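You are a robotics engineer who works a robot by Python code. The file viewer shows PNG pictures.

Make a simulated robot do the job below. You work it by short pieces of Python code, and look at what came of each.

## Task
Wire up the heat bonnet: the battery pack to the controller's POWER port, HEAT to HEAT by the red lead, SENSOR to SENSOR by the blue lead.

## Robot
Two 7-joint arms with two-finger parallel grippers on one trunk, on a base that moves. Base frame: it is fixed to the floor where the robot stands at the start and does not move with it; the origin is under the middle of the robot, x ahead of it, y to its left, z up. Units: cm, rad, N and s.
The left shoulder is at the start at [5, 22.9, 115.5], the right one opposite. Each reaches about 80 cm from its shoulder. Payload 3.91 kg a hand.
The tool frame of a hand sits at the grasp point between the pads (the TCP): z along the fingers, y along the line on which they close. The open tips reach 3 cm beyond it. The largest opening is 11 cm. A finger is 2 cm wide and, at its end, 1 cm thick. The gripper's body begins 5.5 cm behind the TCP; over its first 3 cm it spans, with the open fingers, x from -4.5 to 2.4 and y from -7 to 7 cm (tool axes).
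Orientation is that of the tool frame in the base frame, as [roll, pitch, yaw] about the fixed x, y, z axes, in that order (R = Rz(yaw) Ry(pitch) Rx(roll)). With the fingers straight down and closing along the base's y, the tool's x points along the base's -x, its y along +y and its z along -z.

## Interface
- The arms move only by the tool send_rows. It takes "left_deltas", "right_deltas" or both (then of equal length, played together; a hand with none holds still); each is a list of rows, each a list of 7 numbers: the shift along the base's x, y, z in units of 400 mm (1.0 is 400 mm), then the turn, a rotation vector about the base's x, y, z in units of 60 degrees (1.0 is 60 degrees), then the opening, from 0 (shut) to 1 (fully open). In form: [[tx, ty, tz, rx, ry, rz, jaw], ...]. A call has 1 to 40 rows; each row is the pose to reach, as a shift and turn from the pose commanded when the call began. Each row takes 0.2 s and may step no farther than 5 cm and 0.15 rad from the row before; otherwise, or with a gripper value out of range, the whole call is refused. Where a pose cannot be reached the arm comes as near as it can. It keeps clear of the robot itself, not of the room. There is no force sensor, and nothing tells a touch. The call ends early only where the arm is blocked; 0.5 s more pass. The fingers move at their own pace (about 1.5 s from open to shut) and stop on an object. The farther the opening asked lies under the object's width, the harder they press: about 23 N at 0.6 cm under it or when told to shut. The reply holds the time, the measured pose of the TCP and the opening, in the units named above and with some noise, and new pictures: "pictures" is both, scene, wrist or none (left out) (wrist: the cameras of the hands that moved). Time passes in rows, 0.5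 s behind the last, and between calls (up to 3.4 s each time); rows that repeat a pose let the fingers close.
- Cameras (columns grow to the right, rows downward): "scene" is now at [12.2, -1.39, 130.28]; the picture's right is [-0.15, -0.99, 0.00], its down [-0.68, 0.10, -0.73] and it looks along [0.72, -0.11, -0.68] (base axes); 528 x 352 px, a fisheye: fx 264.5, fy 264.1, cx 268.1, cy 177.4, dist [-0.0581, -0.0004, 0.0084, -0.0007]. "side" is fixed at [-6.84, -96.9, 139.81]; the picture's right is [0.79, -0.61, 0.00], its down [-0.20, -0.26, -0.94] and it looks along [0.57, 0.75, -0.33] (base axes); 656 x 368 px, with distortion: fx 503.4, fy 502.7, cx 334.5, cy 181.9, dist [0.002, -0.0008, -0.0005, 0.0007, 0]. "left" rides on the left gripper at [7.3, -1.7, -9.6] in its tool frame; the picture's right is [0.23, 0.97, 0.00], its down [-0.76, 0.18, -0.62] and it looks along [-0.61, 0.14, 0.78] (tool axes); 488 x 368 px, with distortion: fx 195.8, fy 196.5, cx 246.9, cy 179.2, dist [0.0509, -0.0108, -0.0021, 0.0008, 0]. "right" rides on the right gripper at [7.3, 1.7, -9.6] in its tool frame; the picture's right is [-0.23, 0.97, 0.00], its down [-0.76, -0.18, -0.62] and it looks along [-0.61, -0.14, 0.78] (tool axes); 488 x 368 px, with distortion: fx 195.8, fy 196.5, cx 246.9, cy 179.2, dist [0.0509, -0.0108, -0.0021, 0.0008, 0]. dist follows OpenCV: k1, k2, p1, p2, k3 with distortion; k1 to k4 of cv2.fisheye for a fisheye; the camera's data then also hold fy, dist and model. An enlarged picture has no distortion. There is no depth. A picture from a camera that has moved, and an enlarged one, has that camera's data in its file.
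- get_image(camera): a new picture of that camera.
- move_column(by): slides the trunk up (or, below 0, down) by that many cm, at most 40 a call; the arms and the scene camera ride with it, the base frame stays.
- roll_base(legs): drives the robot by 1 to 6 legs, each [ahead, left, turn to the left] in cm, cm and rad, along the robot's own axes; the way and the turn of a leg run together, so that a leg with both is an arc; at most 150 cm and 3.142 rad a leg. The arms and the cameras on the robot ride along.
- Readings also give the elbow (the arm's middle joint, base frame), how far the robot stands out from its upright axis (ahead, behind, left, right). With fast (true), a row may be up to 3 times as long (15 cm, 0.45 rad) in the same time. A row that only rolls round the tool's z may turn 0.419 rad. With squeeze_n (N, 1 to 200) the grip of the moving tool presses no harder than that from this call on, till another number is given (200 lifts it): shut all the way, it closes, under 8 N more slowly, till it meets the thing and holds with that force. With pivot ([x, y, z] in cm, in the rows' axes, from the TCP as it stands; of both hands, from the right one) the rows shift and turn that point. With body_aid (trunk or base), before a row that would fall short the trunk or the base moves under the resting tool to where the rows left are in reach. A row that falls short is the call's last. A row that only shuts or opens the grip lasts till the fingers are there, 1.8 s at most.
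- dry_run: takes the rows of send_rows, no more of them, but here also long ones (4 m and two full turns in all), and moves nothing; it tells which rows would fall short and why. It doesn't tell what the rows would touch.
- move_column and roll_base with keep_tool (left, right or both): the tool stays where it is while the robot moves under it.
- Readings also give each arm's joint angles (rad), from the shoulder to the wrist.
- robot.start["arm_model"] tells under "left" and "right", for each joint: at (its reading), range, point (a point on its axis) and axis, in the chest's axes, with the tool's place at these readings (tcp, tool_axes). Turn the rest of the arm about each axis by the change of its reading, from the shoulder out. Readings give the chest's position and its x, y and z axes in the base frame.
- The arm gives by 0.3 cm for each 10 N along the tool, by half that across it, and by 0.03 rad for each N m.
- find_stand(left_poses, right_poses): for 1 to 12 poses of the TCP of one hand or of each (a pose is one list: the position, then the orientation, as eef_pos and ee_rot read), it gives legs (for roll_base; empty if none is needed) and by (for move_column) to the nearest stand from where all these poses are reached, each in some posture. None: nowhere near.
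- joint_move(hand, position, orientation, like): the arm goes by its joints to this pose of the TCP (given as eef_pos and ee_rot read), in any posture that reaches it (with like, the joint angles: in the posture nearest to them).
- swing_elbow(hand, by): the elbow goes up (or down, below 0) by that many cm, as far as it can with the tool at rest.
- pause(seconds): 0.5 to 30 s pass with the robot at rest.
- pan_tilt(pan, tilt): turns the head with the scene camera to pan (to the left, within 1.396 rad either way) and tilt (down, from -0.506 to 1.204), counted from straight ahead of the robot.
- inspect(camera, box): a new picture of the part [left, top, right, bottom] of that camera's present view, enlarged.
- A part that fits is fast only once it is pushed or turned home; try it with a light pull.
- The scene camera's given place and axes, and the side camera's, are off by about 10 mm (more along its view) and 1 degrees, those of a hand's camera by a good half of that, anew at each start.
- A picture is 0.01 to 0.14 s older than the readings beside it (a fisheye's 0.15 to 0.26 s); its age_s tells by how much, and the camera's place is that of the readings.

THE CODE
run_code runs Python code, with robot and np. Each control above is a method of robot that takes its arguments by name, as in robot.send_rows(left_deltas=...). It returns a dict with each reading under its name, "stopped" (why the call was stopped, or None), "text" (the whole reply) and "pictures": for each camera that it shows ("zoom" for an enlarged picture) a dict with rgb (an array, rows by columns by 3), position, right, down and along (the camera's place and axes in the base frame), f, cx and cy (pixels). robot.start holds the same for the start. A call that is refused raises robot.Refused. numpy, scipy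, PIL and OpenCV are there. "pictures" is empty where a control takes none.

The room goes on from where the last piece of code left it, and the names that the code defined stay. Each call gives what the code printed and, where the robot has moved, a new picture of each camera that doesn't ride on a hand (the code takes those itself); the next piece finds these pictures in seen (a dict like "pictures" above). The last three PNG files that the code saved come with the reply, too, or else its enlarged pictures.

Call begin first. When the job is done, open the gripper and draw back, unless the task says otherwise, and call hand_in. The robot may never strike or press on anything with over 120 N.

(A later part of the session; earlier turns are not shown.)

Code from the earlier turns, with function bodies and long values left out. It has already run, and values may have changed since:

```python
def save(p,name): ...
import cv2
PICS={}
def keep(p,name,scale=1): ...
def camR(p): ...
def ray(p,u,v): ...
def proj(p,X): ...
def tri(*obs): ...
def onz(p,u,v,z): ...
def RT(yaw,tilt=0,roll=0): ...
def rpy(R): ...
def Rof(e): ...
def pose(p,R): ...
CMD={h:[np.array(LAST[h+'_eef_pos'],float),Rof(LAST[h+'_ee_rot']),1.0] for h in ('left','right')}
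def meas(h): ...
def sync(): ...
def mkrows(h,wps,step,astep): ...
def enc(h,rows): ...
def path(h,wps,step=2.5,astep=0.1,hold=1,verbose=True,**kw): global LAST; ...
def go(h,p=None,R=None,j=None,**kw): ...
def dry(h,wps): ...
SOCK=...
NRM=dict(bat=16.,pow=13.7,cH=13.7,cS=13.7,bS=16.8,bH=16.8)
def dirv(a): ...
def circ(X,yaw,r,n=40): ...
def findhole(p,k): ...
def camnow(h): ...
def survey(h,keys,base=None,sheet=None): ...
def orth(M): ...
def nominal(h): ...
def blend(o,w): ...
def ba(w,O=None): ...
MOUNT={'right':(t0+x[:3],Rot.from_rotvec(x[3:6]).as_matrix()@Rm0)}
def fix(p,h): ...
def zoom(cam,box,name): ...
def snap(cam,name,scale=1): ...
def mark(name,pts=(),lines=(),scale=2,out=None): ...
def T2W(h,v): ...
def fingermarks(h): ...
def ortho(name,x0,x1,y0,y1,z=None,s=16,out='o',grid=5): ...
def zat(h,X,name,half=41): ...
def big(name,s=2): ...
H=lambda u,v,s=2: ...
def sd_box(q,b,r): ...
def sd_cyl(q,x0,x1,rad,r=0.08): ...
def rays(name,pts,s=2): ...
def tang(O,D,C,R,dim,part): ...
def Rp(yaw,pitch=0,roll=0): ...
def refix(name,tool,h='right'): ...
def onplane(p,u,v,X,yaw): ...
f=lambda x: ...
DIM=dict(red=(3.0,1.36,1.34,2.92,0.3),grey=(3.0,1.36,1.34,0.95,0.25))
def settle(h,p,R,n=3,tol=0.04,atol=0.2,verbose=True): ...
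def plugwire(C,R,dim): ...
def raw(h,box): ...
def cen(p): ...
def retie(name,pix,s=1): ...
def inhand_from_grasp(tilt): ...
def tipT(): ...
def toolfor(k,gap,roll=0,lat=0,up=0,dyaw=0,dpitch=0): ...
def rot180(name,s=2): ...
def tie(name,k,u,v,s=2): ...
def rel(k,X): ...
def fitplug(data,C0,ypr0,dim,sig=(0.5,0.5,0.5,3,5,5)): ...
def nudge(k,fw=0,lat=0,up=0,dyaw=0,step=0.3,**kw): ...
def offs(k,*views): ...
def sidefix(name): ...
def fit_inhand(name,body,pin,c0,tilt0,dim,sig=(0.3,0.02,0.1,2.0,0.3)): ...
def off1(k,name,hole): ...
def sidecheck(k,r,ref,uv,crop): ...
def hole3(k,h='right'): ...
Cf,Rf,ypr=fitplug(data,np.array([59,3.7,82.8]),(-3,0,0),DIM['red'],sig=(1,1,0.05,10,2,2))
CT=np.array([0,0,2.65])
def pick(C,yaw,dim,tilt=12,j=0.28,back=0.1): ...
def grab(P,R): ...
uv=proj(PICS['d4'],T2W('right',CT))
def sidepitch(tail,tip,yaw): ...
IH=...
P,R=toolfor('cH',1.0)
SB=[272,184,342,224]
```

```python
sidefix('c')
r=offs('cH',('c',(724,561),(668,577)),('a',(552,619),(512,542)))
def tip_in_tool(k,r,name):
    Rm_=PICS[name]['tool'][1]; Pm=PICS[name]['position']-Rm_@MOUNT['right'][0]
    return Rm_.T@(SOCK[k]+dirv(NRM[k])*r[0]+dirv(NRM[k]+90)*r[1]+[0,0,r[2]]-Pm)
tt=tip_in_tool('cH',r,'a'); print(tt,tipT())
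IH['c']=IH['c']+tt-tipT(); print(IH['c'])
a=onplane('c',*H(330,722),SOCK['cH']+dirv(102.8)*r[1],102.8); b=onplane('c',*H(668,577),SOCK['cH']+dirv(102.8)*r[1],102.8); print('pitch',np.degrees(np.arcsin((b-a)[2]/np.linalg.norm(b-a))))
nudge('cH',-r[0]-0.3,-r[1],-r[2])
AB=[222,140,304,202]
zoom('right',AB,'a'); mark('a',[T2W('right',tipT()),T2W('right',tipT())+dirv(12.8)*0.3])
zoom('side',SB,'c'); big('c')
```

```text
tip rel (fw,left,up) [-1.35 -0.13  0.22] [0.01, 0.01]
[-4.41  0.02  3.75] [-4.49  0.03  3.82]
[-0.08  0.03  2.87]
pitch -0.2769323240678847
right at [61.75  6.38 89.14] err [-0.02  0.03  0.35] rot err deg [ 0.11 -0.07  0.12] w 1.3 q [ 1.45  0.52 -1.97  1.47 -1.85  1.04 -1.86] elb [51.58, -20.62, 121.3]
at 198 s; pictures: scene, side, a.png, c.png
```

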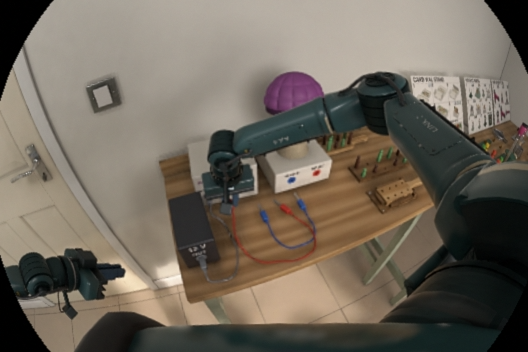

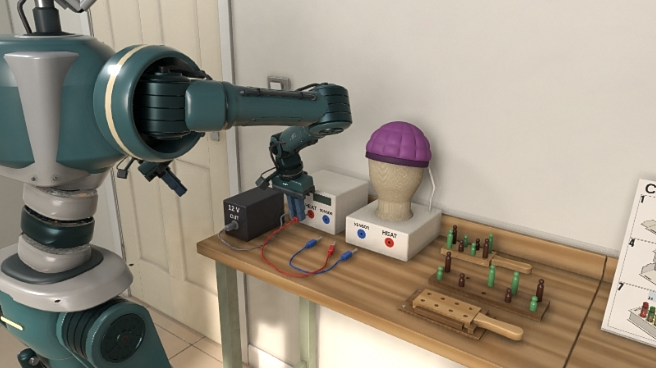

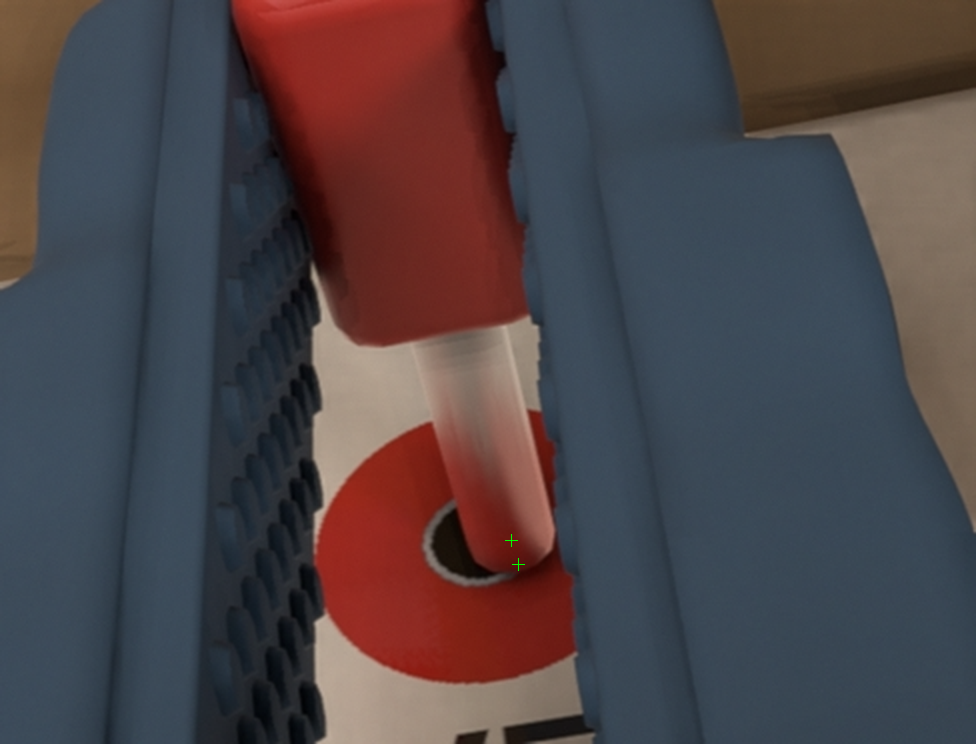

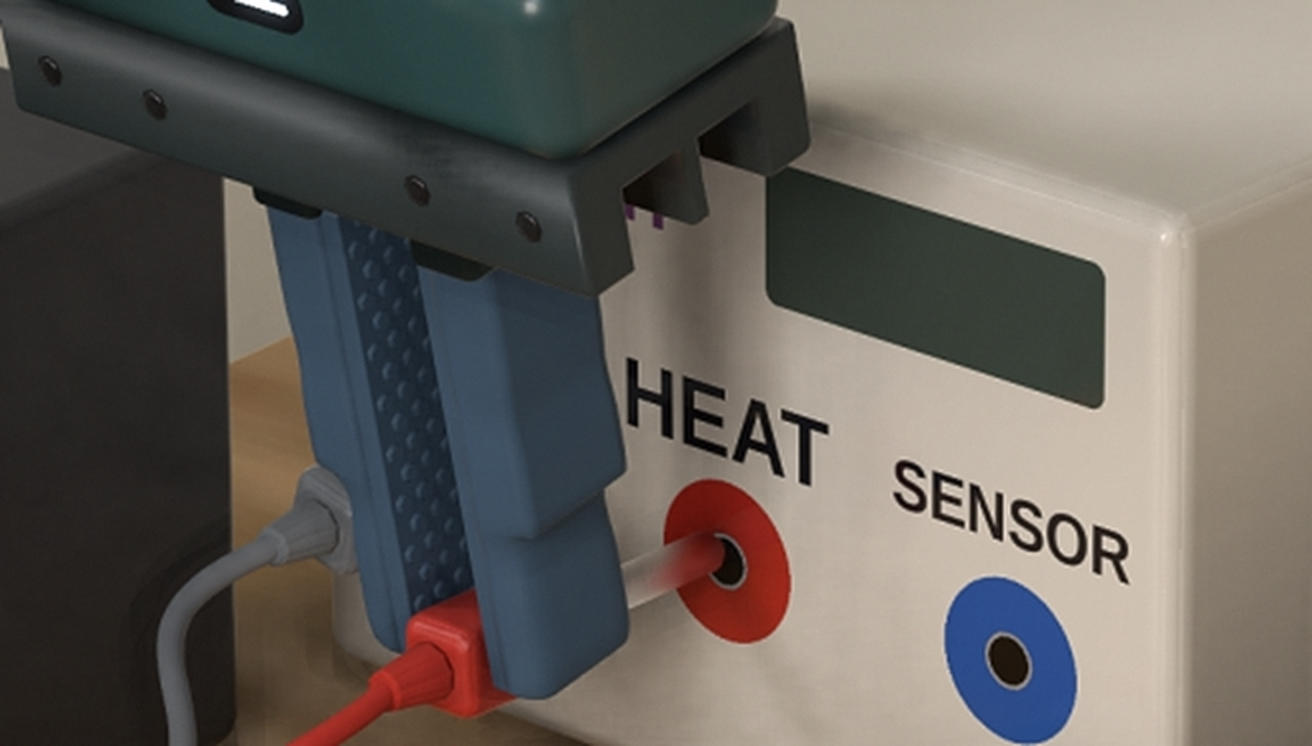

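```python
sidefix('c')
r=offs('cH',('c',(724,561),(713,550)),('a',(478,540),(511,541)))
nudge('cH',-0.08,-r[1]*0.7,-r[2]*0.8)
def views(k):
    zoom('right',AB,'a'); mark('a',[T2W('right',tipT()),T2W('right',tipT())+dirv(NRM[k])*0.2])
    zoom('side',SB,'c'); sidefix('c'); big('c')
views('cH')
```

```text
tip rel (fw,left,up) [0.   0.24 0.09] [0.02, 0.02]
right at [61.81  6.29 88.94] err [0.09 0.12 0.22] rot err deg [ 0.13 -0.18  0.12] w 1.3 q [ 1.45  0.52 -1.97  1.48 -1.86  1.04 -1.86] elb [51.67, -20.52, 121.06]
at 199 s; pictures: scene, side, a.png, c.png
```

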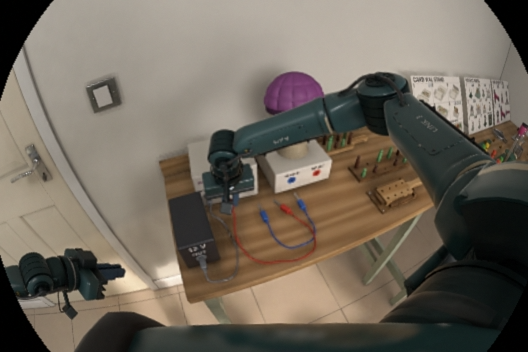

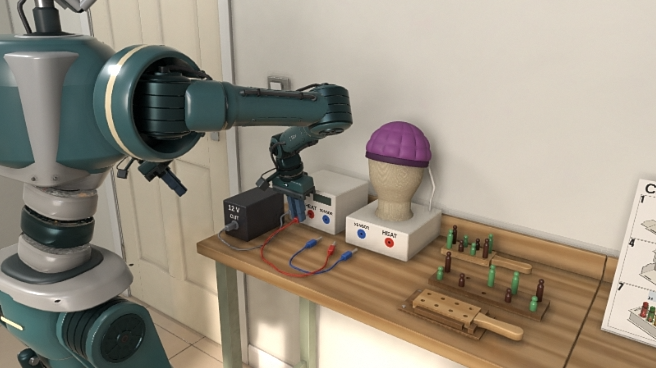

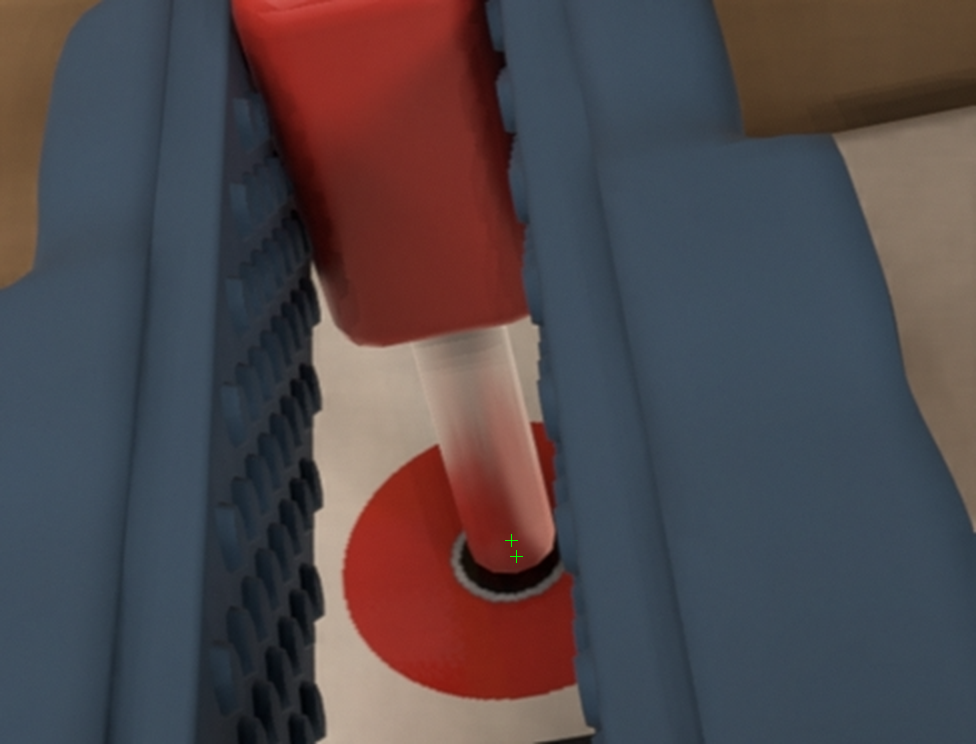

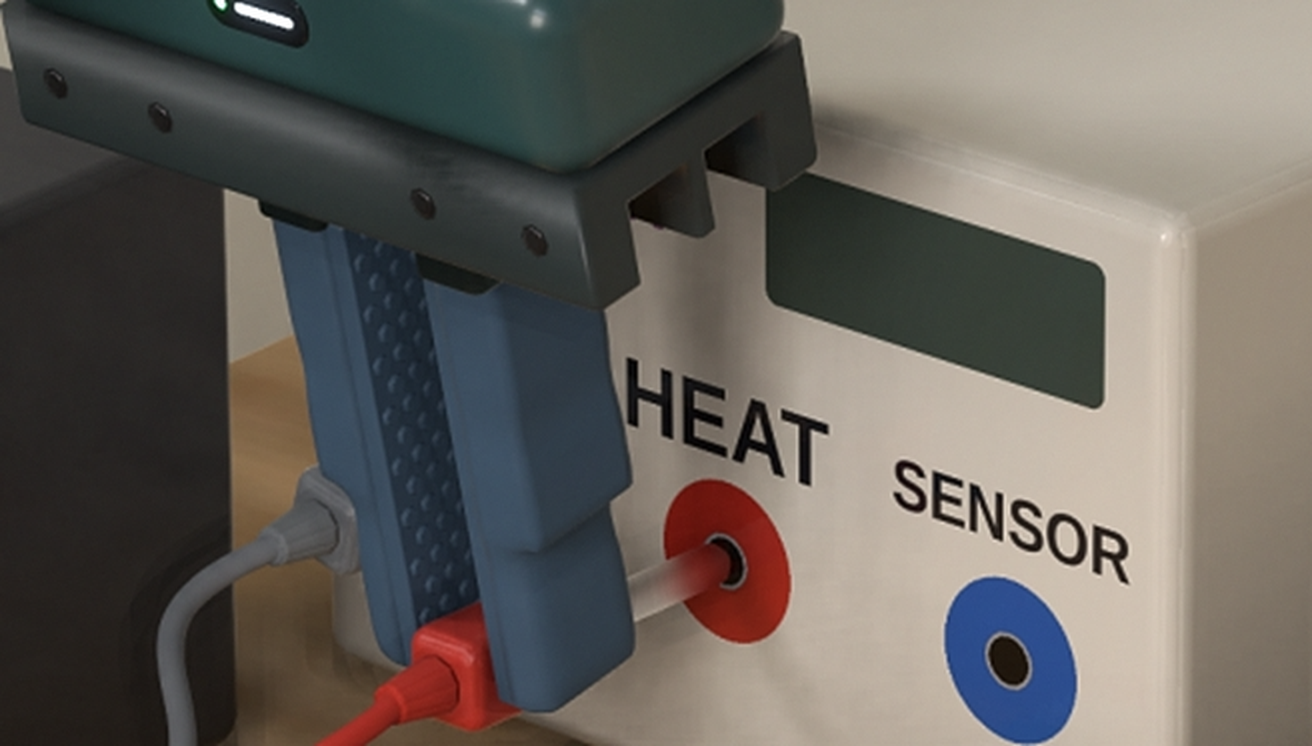

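```python
r=offs('cH',('c',(724,561),(719,564)),('a',(507,556),(511,541)))
nudge('cH',0.05,-r[1]*0.6,-r[2]*0.6)
nudge('cH',1.0,0,0,step=0.15)
views('cH')
```

```text
tip rel (fw,left,up) [-0.07  0.05 -0.05] [0.02, 0.02]
right at [61.64  6.08 89.09] err [-0.14 -0.07  0.34] rot err deg [ 0.13 -0.18  0.12] w 1.3 q [ 1.46  0.53 -1.97  1.48 -1.86  1.04 -1.86] elb [51.56, -21.06, 121.0]
right at [62.52  6.42 88.88] err [-0.23  0.05  0.13] rot err deg [ 0.01 -0.2   0.1 ] w 1.3 q [ 1.45  0.51 -1.96  1.43 -1.84  1.03 -1.9 ] elb [51.47, -20.28, 121.06]
at 201 s; pictures: scene, side, a.png, c.png
```

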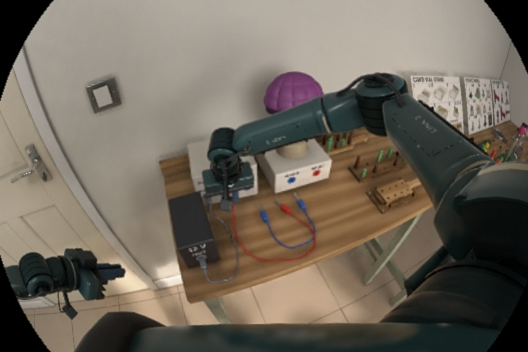

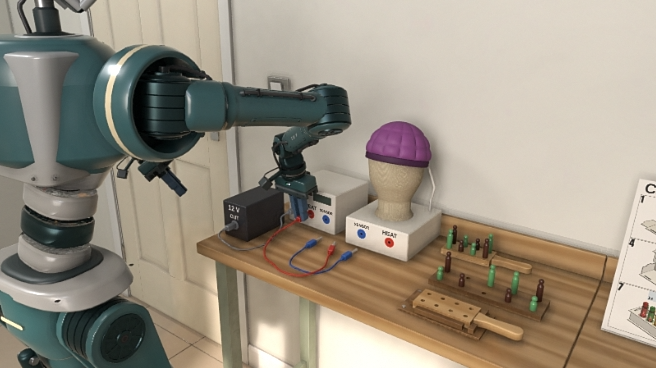

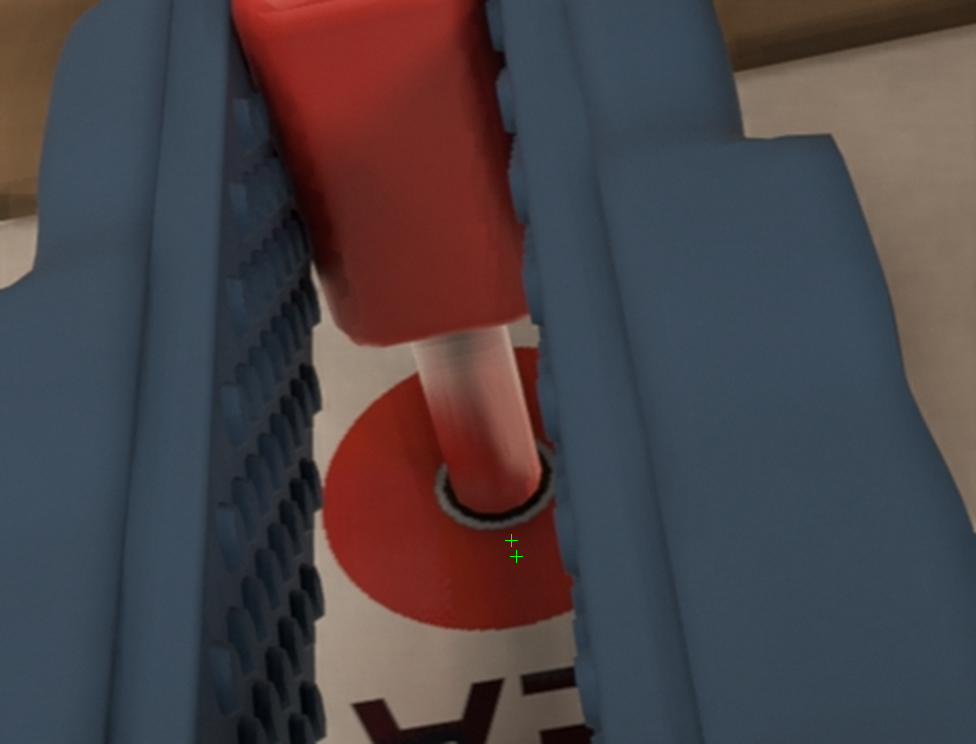

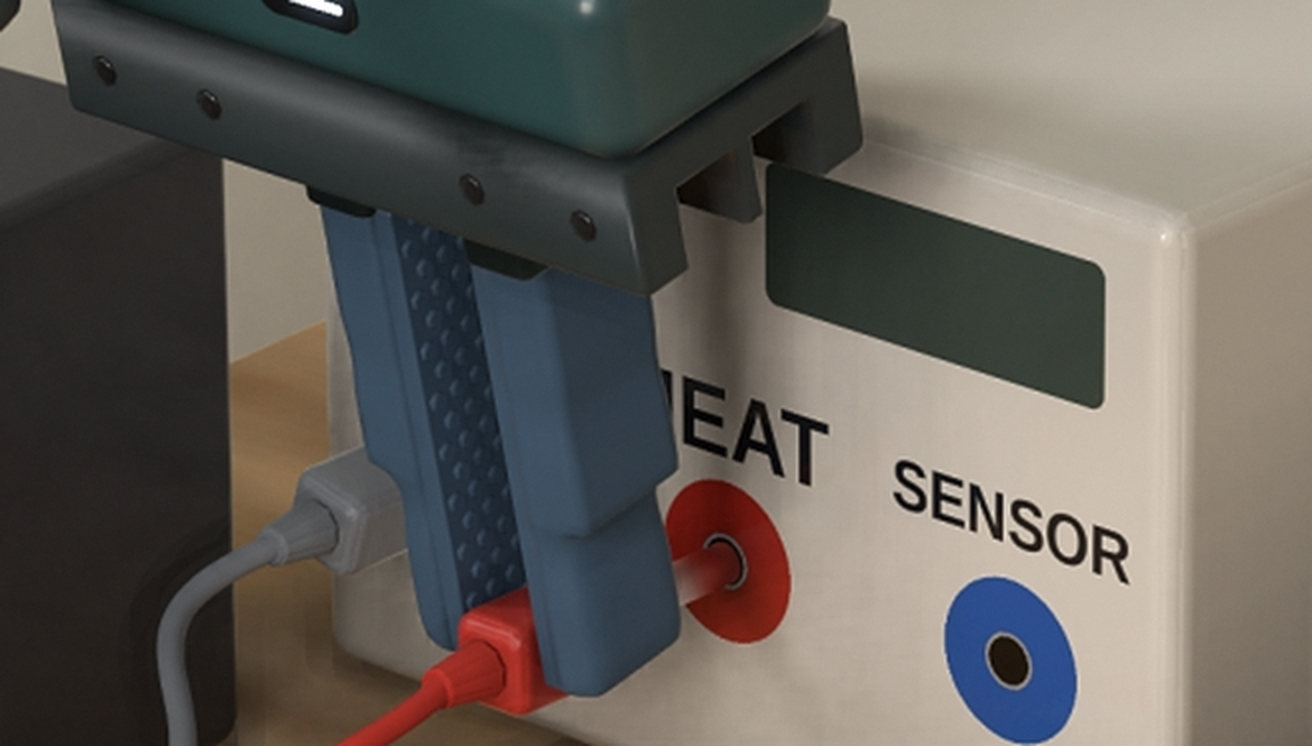

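```python
nudge('cH',1.2,0,0,step=0.15)
zoom('right',AB,'b'); big('b')
nudge('cH',0.9,0,0,step=0.15)
views('cH')
```

```text
right at [63.62  6.52 88.88] err [-0.3  -0.12  0.13] rot err deg [0.14 0.06 0.25] w 1.3 q [ 1.44  0.5  -1.95  1.38 -1.81  1.03 -1.95] elb [51.77, -19.89, 120.63]
right at [64.41  6.62 88.93] err [-0.39 -0.22  0.18] rot err deg [0.1  0.23 0.19] w 1.3 q [ 1.44  0.48 -1.94  1.33 -1.79  1.03 -1.99] elb [51.46, -19.43, 120.49]
at 205 s; pictures: scene, side, b.png, a.png, c.png
```

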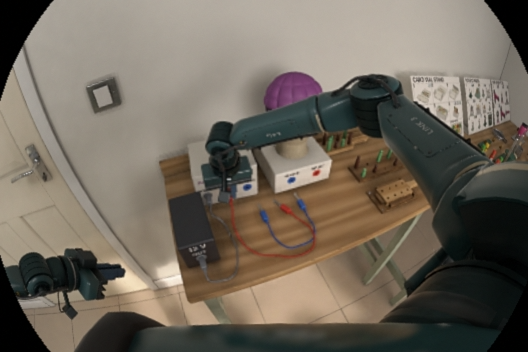

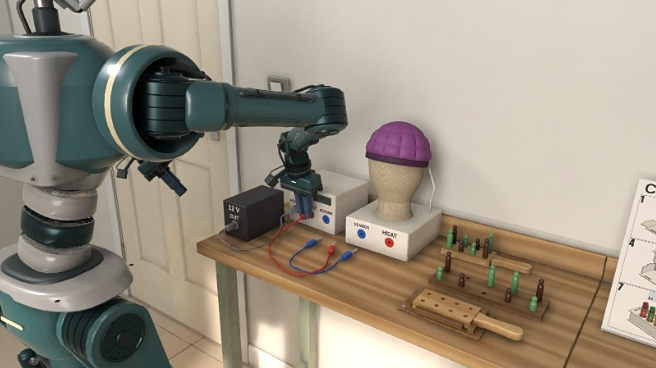

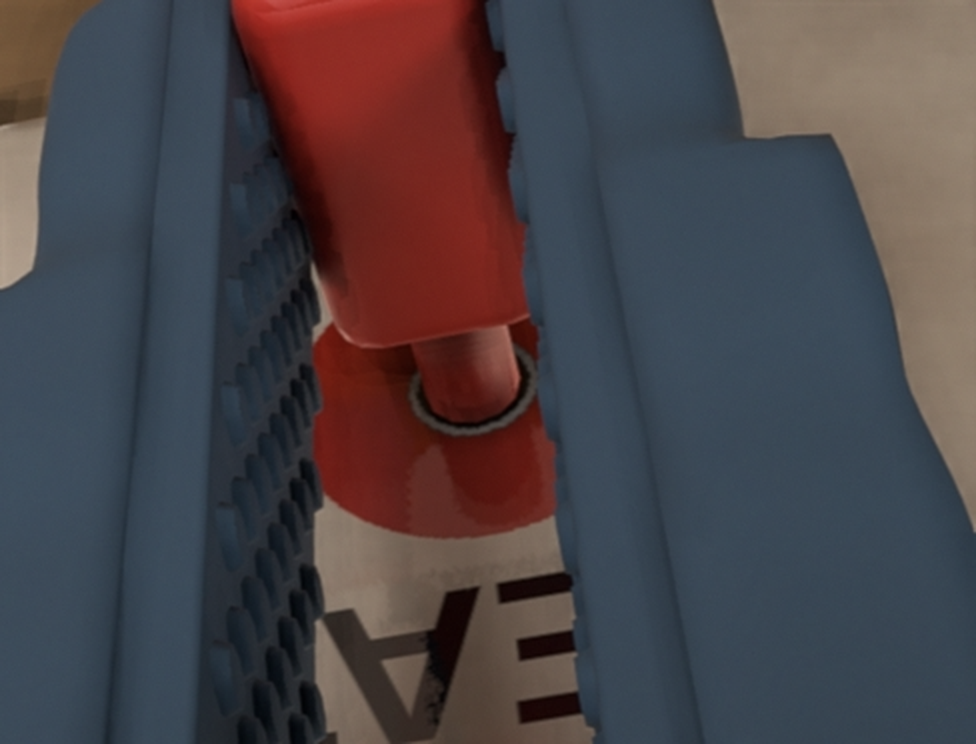

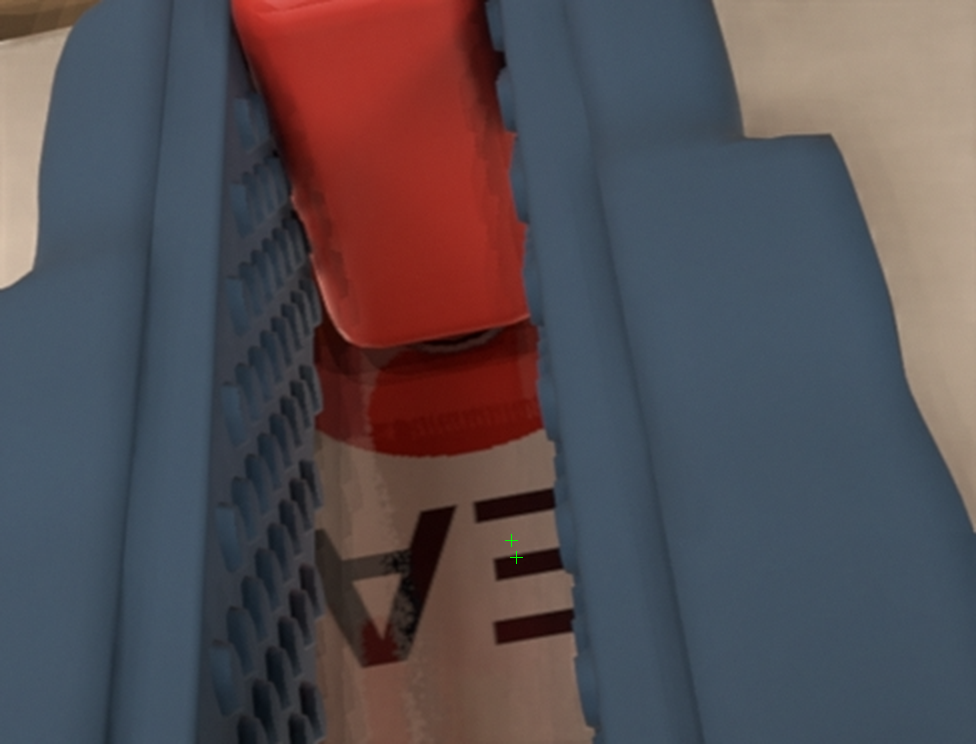

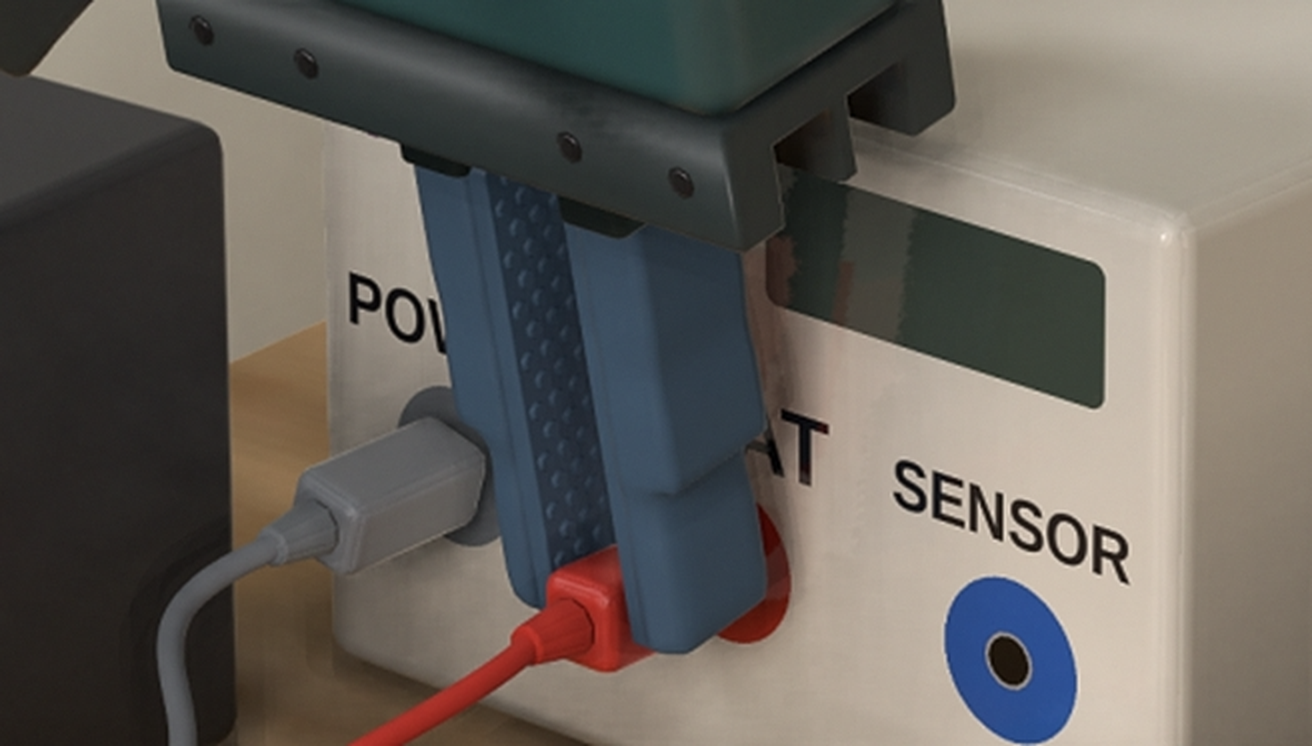

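```python
def gray(p): return np.asarray(p['rgb']).astype(np.float32).mean(2)
def track(g0,g1,box,s=30):
    x0,y0,x1,y1=box; T=g0[y0:y1,x0:x1]; X0,Y0=max(0,x0-s),max(0,y0-s); m=cv2.matchTemplate(g1[Y0:y1+s,X0:x1+s],T,cv2.TM_CCOEFF_NORMED); _,sc,_,(u,v)=cv2.minMaxLoc(m)
    du=dv=0
    if 0<u<m.shape[1]-1: du=0.5*(m[v,u-1]-m[v,u+1])/(m[v,u-1]-2*m[v,u]+m[v,u+1])
    if 0<v<m.shape[0]-1: dv=0.5*(m[v-1,u]-m[v+1,u])/(m[v-1,u]-2*m[v,u]+m[v+1,u])
    return np.array([X0+u+du-x0,Y0+v+dv-y0]),round(sc,2)
def seat(k,hb,sb,n=6,d=0.2,maxlag=0.85):
    g0=gray(raw('right',AB)); s0=gray(raw('side',SB))
    for i in range(n):
        nudge(k,d,0,0,step=0.1,verbose=False)
        a,sc=track(g0,gray(raw('right',AB)),hb,50); b,sc2=track(s0,gray(raw('side',SB)),sb)
        lag=(CMD['right'][0]-meas('right')[0])@dirv(NRM[k])
        print(i,'panel px',a,sc,'box px',b,sc2,'lag',round(lag,2))
        if np.linalg.norm(b)>1.2 or lag>maxlag: break
    views(k)
seat('cH',(185,215,270,325),(440,220,580,370))
```

```text
0 panel px [-2.83 -7.36] 0.98 box px [ 0.01 -0.01] 1.0 lag 0.46
1 panel px [ -3.91 -14.92] 0.98 box px [ 0.02 -0.01] 1.0 lag 0.49
2 panel px [ -5.04 -15.41] 0.98 box px [ 0.03 -0.02] 1.0 lag 0.66
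3 panel px [ -5.45 -15.37] 0.98 box px [ 0.04 -0.04] 1.0 lag 0.84
4 panel px [ -5.69 -15.06] 0.98 box px [ 0.13 -0.09] 1.0 lag 0.9
at 208 s; pictures: scene, side, a.png, c.png
```

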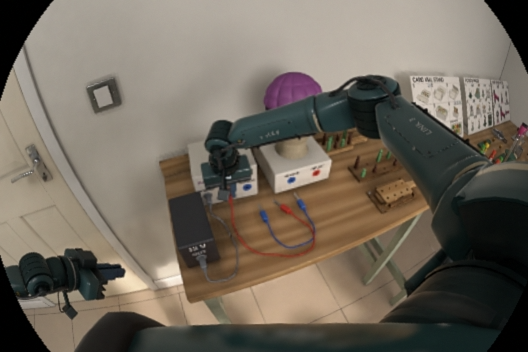

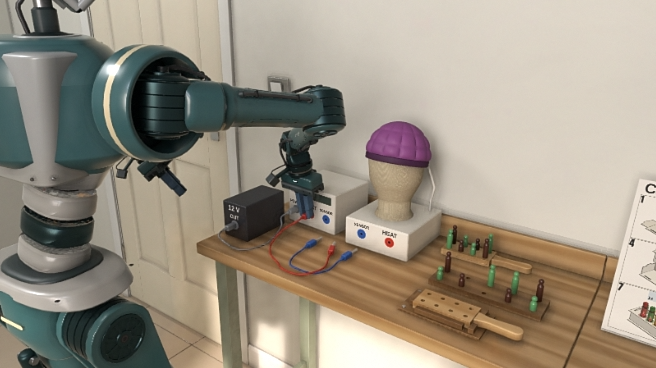

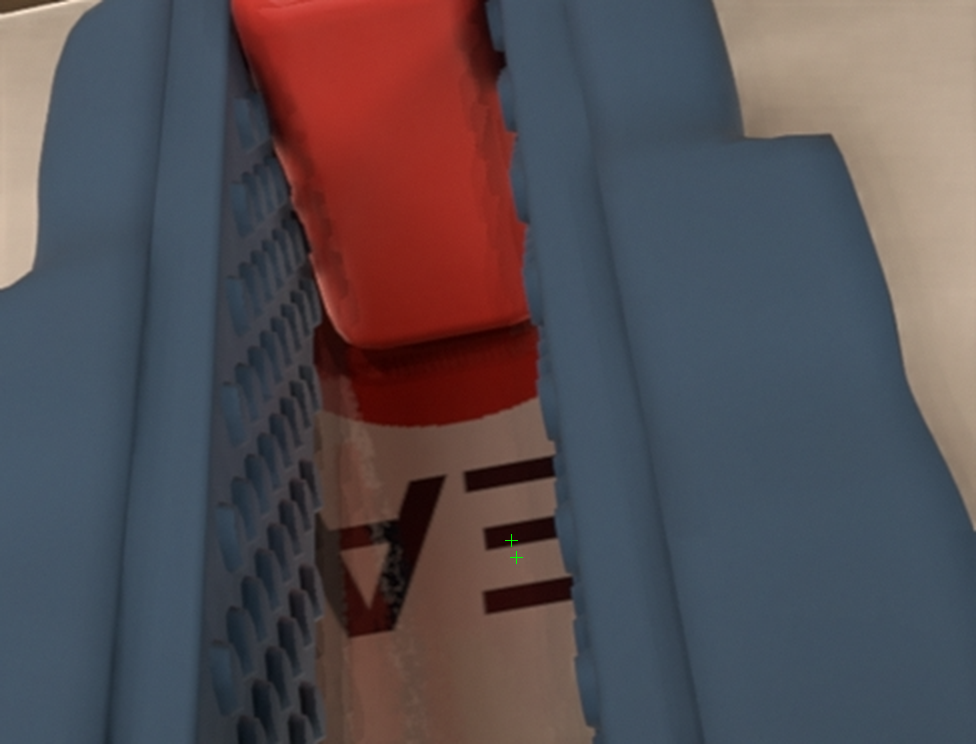

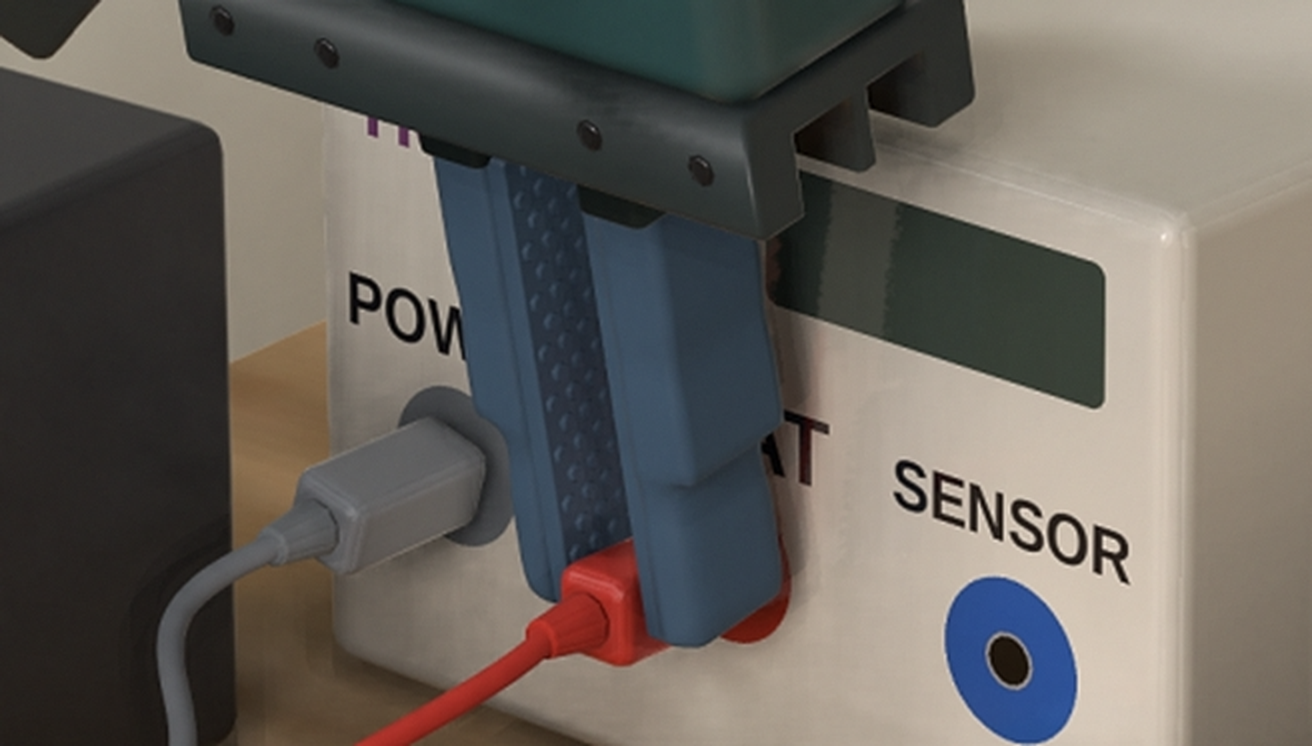

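```python
def finish(k,hb,j=0.24):
    g0=gray(raw('right',AB))
    lag=(CMD['right'][0]-meas('right')[0])@dirv(NRM[k])
    nudge(k,-lag-0.22,0,0,step=0.25,verbose=False)
    print('after pull: panel px',*track(g0,gray(raw('right',AB)),hb,50),'lag',round((CMD['right'][0]-meas('right')[0])@dirv(NRM[k]),2))
    nudge(k,0.75,0,0,step=0.2,verbose=False)
    print('pressed back: panel px',*track(g0,gray(raw('right',AB)),hb,50))
    nudge(k,-0.45,0,0,step=0.2,verbose=False)
    go('right',j=j,hold=3)
    P,R,_=CMD['right']
    go('right',P-R[:,2]*3.0,R,step=0.7,verbose=False); go('right',P-R[:,2]*3.0-dirv(NRM[k])*3+[0,0,2],R,step=1.2)
    zoom('side',SB,'c'); big('c')
finish('cH',(185,215,270,325))
go('right',(58,-9,93),RT(30,12),j=0.7,hold=3)
zat('right',(62.5,-7.7,82.8),'g1',50); big('g1')
snap('right','a',2); ortho('a',46,72,-22,10,s=28,grid=2)
```

```text
after pull: panel px [2.57 3.93] 0.98 lag -0.04
pressed back: panel px [1.35 1.72] 0.99
right at [64.99  6.91 88.94] err [0.02 0.03 0.19] rot err deg [0.01 0.09 0.17] w 2.7 q [ 1.43  0.47 -1.94  1.31 -1.78  1.03 -2.  ] elb [51.48, -19.33, 120.53]
right at [61.47  6.15 93.68] err [ 0.    0.07 -0.01] rot err deg [ 0.04 -0.02  0.17] w 2.7 q [ 1.55  0.56 -1.95  1.56 -1.8   1.11 -1.86] elb [51.88, -21.49, 123.83]
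right at [57.94 -8.98 93.23] err [-0.06  0.02  0.23] rot err deg [ 0.11  0.09 -0.2 ] w 7.64 q [ 1.59  1.08 -2.06  1.96 -1.93  0.99 -2.24] elb [46.12, -36.59, 124.77]
at 217 s; pictures: scene, side, g1.png, a.png, o.png
```

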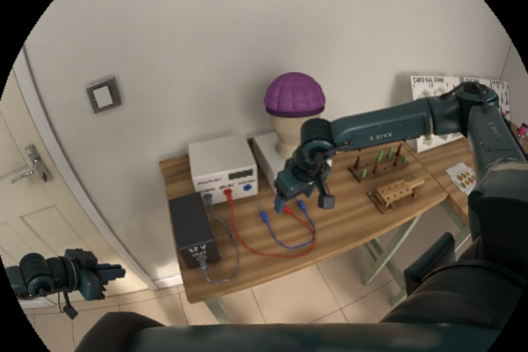

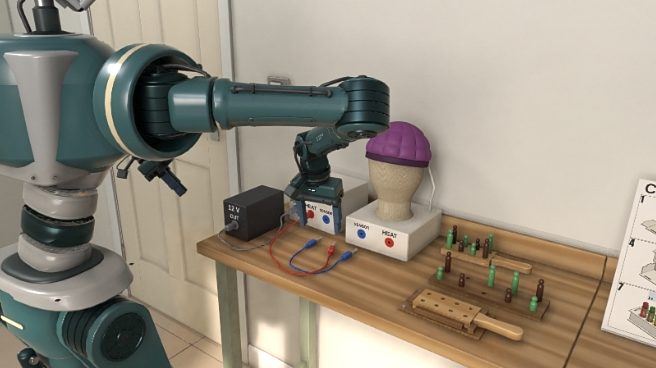

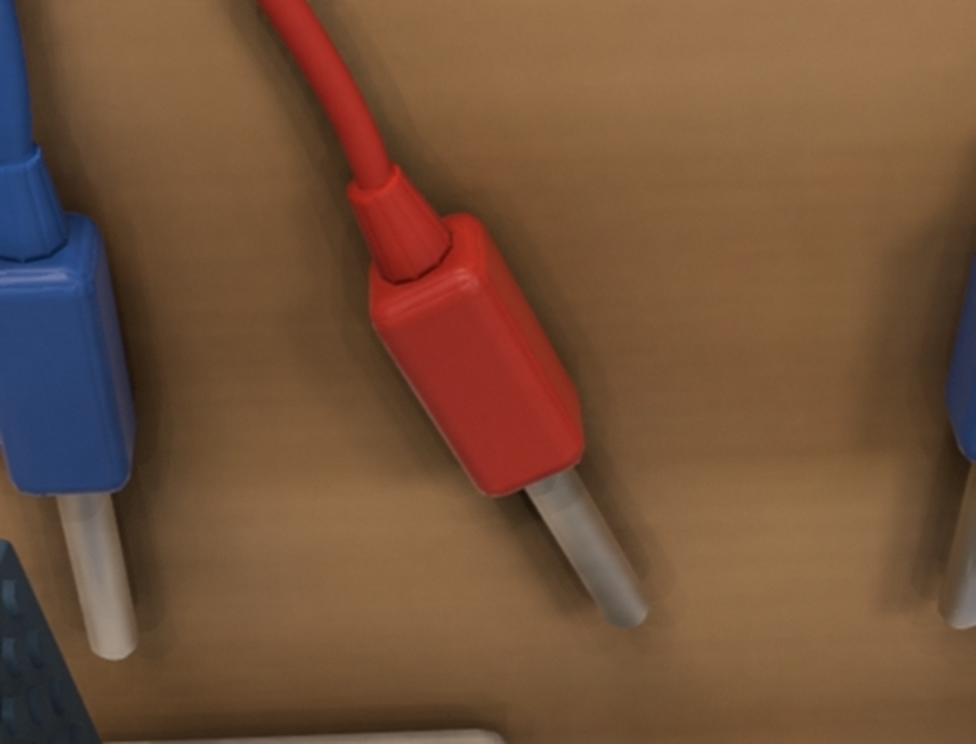

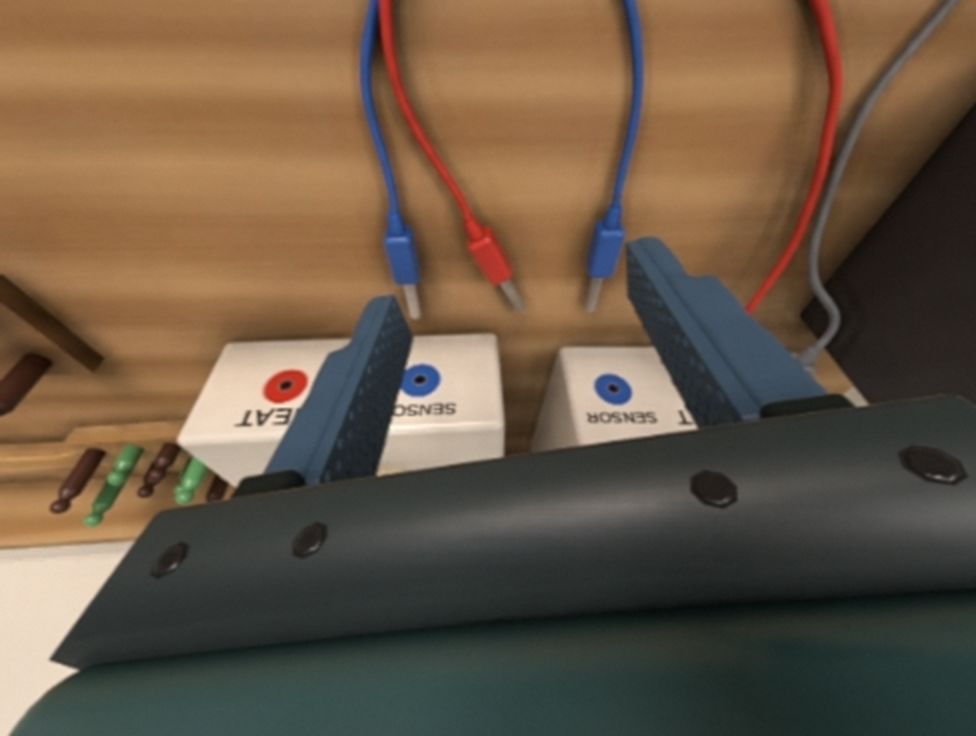

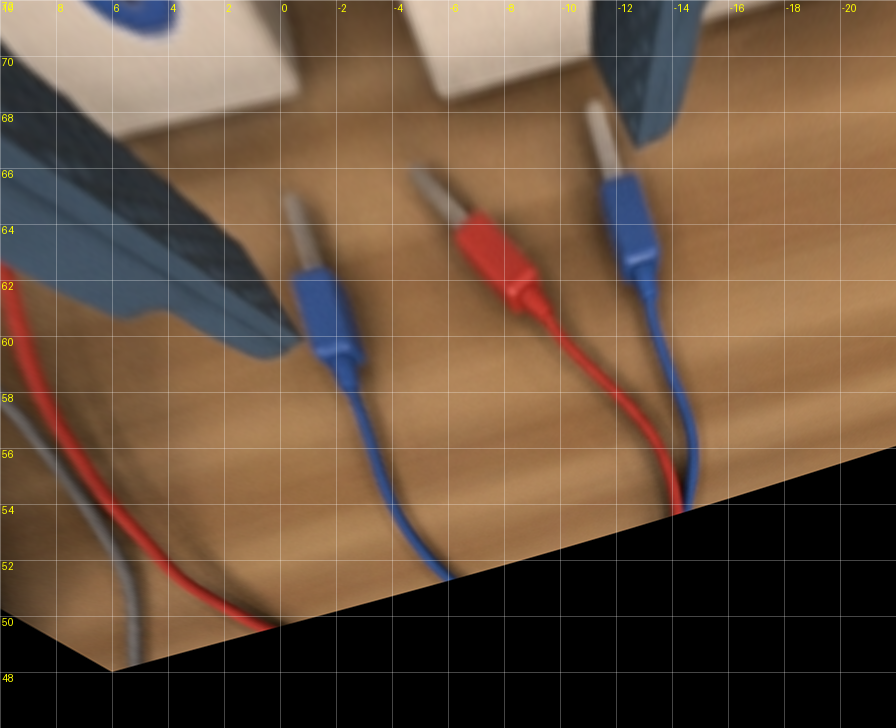

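View /workdir/runs/start0/c.png

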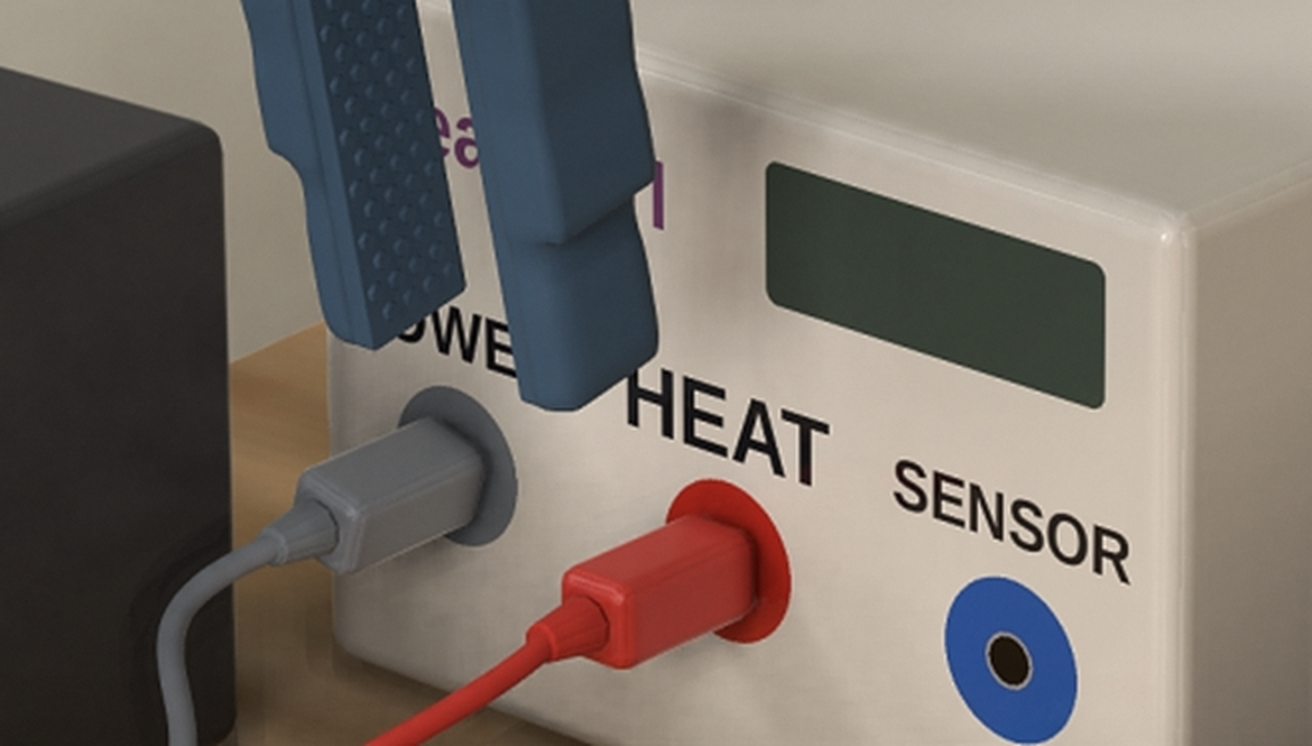

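```python
DIM['red']=DIM['blue']=(2.96,1.33,1.33,2.9,0.29)
data=[('g1','body',[(371,265),(371,318),(420,400),(472,485),(495,496),(540,481),(578,462),(584,440),(578,398),(530,312),(482,226),(462,213)]),('g1','pin',[(532,500),(570,565),(606,618),(628,628),(647,608),(612,535),(580,478)])]
Cf,Rf,ypr=fitplug(data,np.array([62.4,-7.7,82.8]),(42,0,0),DIM['red'],sig=(1,1,0.04,10,2,2)); print(Cf,ypr)
zoom('side',[330,110,460,270],'hd'); sidefix('hd'); big('hd')
ps=zoom('scene',[240,60,360,200],'hs'); big('hs')
```

```text
res [-0.   -0.01  0.01  0.03 -0.03 -0.   -0.02  0.03  0.01 -0.   -0.01 -0.01  0.02  0.03 -0.01  0.01 -0.01  0.02  0.03]
[62.41 -7.84 82.8 ] [42.57  0.46  0.84]
at 217 s; pictures: hd.png, hs.png
```

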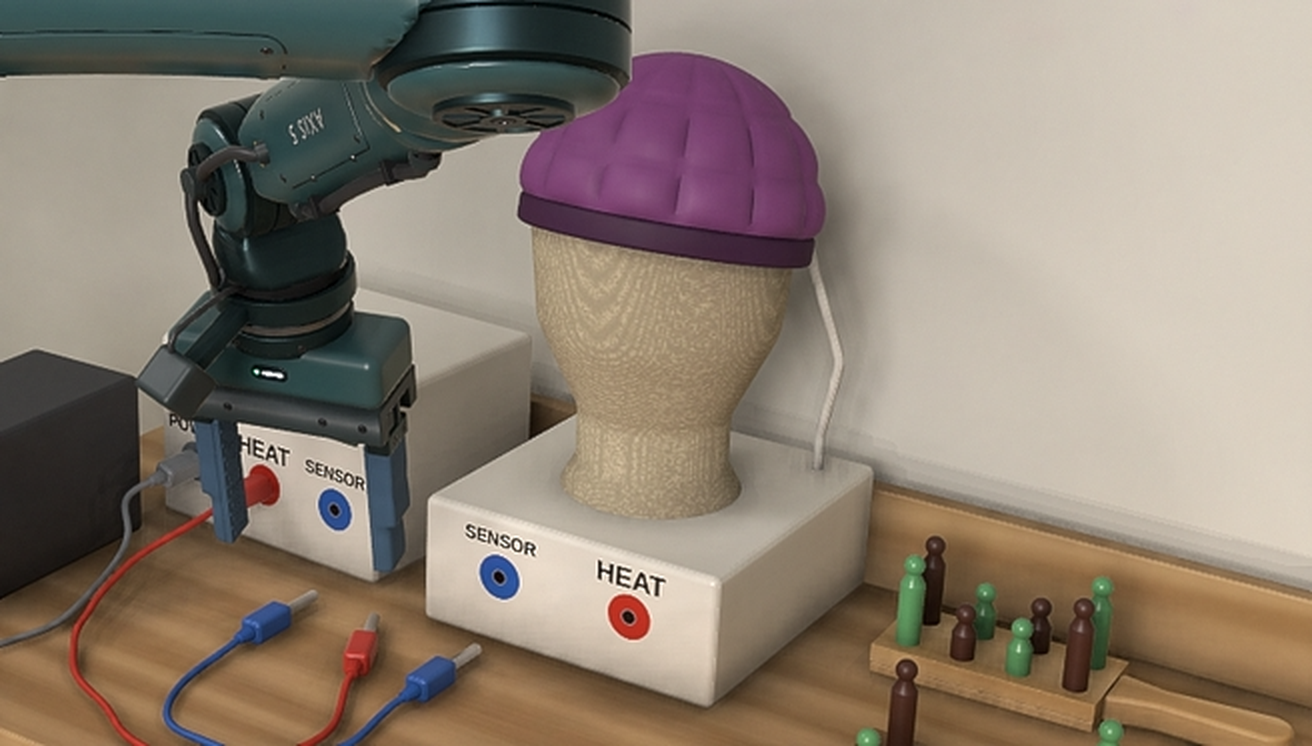

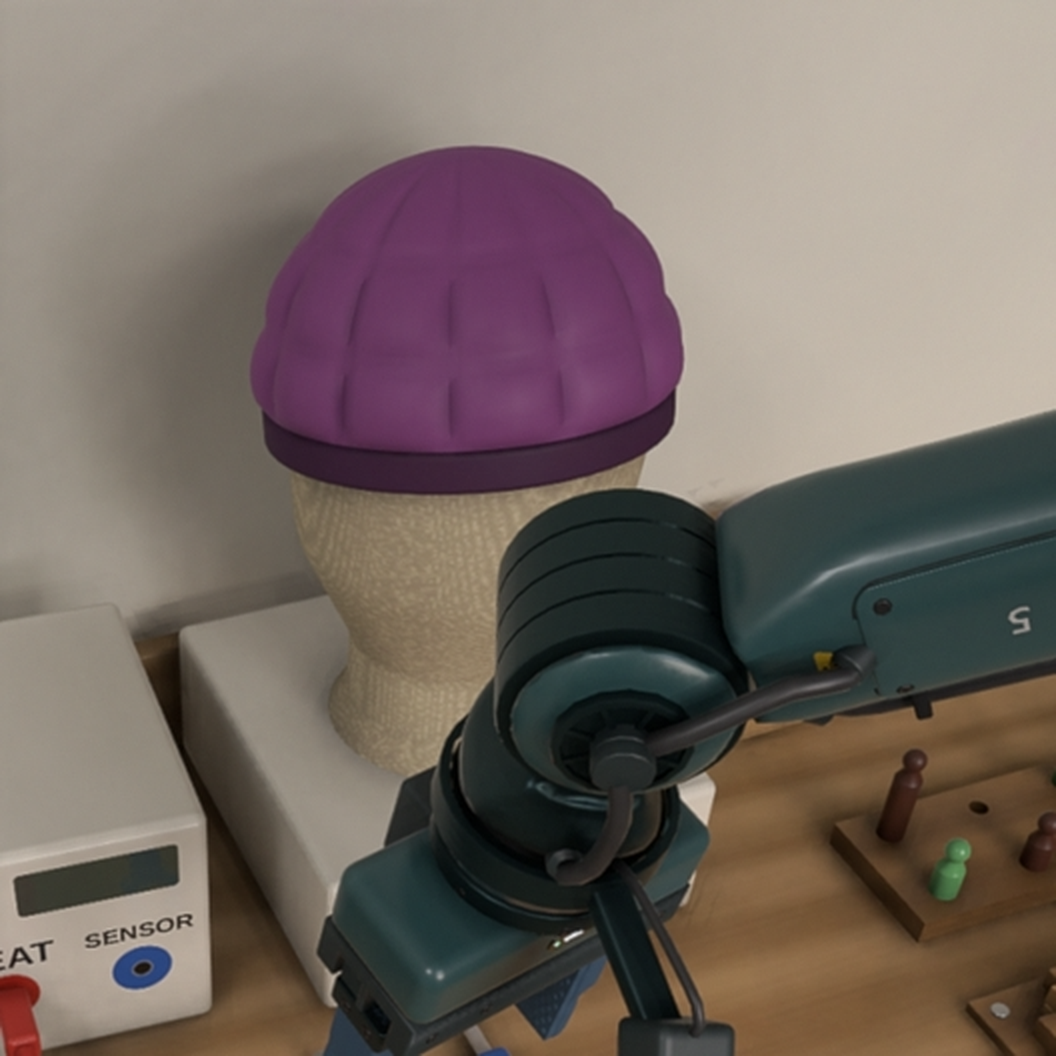

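```python
nc=onz('hd',*H(651,490),89.6); print('neck centre',nc,rel('bS',nc),rel('bH',nc))
for uv in[(520,180),(826,210),(533,280),(788,300),(560,385)]:
    o,d=ray('hd',*H(*uv)); n=np.array([d[1],-d[0],0]); n/=np.linalg.norm(n); t=((nc-o)[:2]@d[:2])/(d[:2]@d[:2]); print(uv,'r',round(abs((o-nc)@n),1),'z',round((o+d*t)[2],1))
CT=np.array([0,0,2.72])
P,R=pick(Cf,42.3,DIM['red'],tilt=16,j=0.26)
```

```text
neck centre [ 78.94 -12.35  89.6 ] [ 8.26 -4.53  3.43] [8.25 3.49 3.48]
(520, 180) r 7.8 z 107.0
(826, 210) r 8.3 z 106.2
(533, 280) r 6.9 z 101.5
(788, 300) r 6.6 z 101.1
(560, 385) r 5.2 z 95.5
right at [61.92 -8.42 89.58] err [ 0.14 -0.    0.21] rot err deg [0.09 0.03 0.1 ] w 2.84 q [ 1.54  1.02 -2.1   1.77 -1.89  0.78 -2.56] elb [47.41, -35.07, 123.47]
right at [61.82 -8.57 86.8 ] err [ 0.04 -0.15  0.13] rot err deg [0.09 0.03 0.1 ] w 2.84 q [ 1.47  0.98 -2.11  1.72 -1.93  0.73 -2.54] elb [47.47, -34.42, 122.2]
at 221 s; pictures: scene, side, a.png
```

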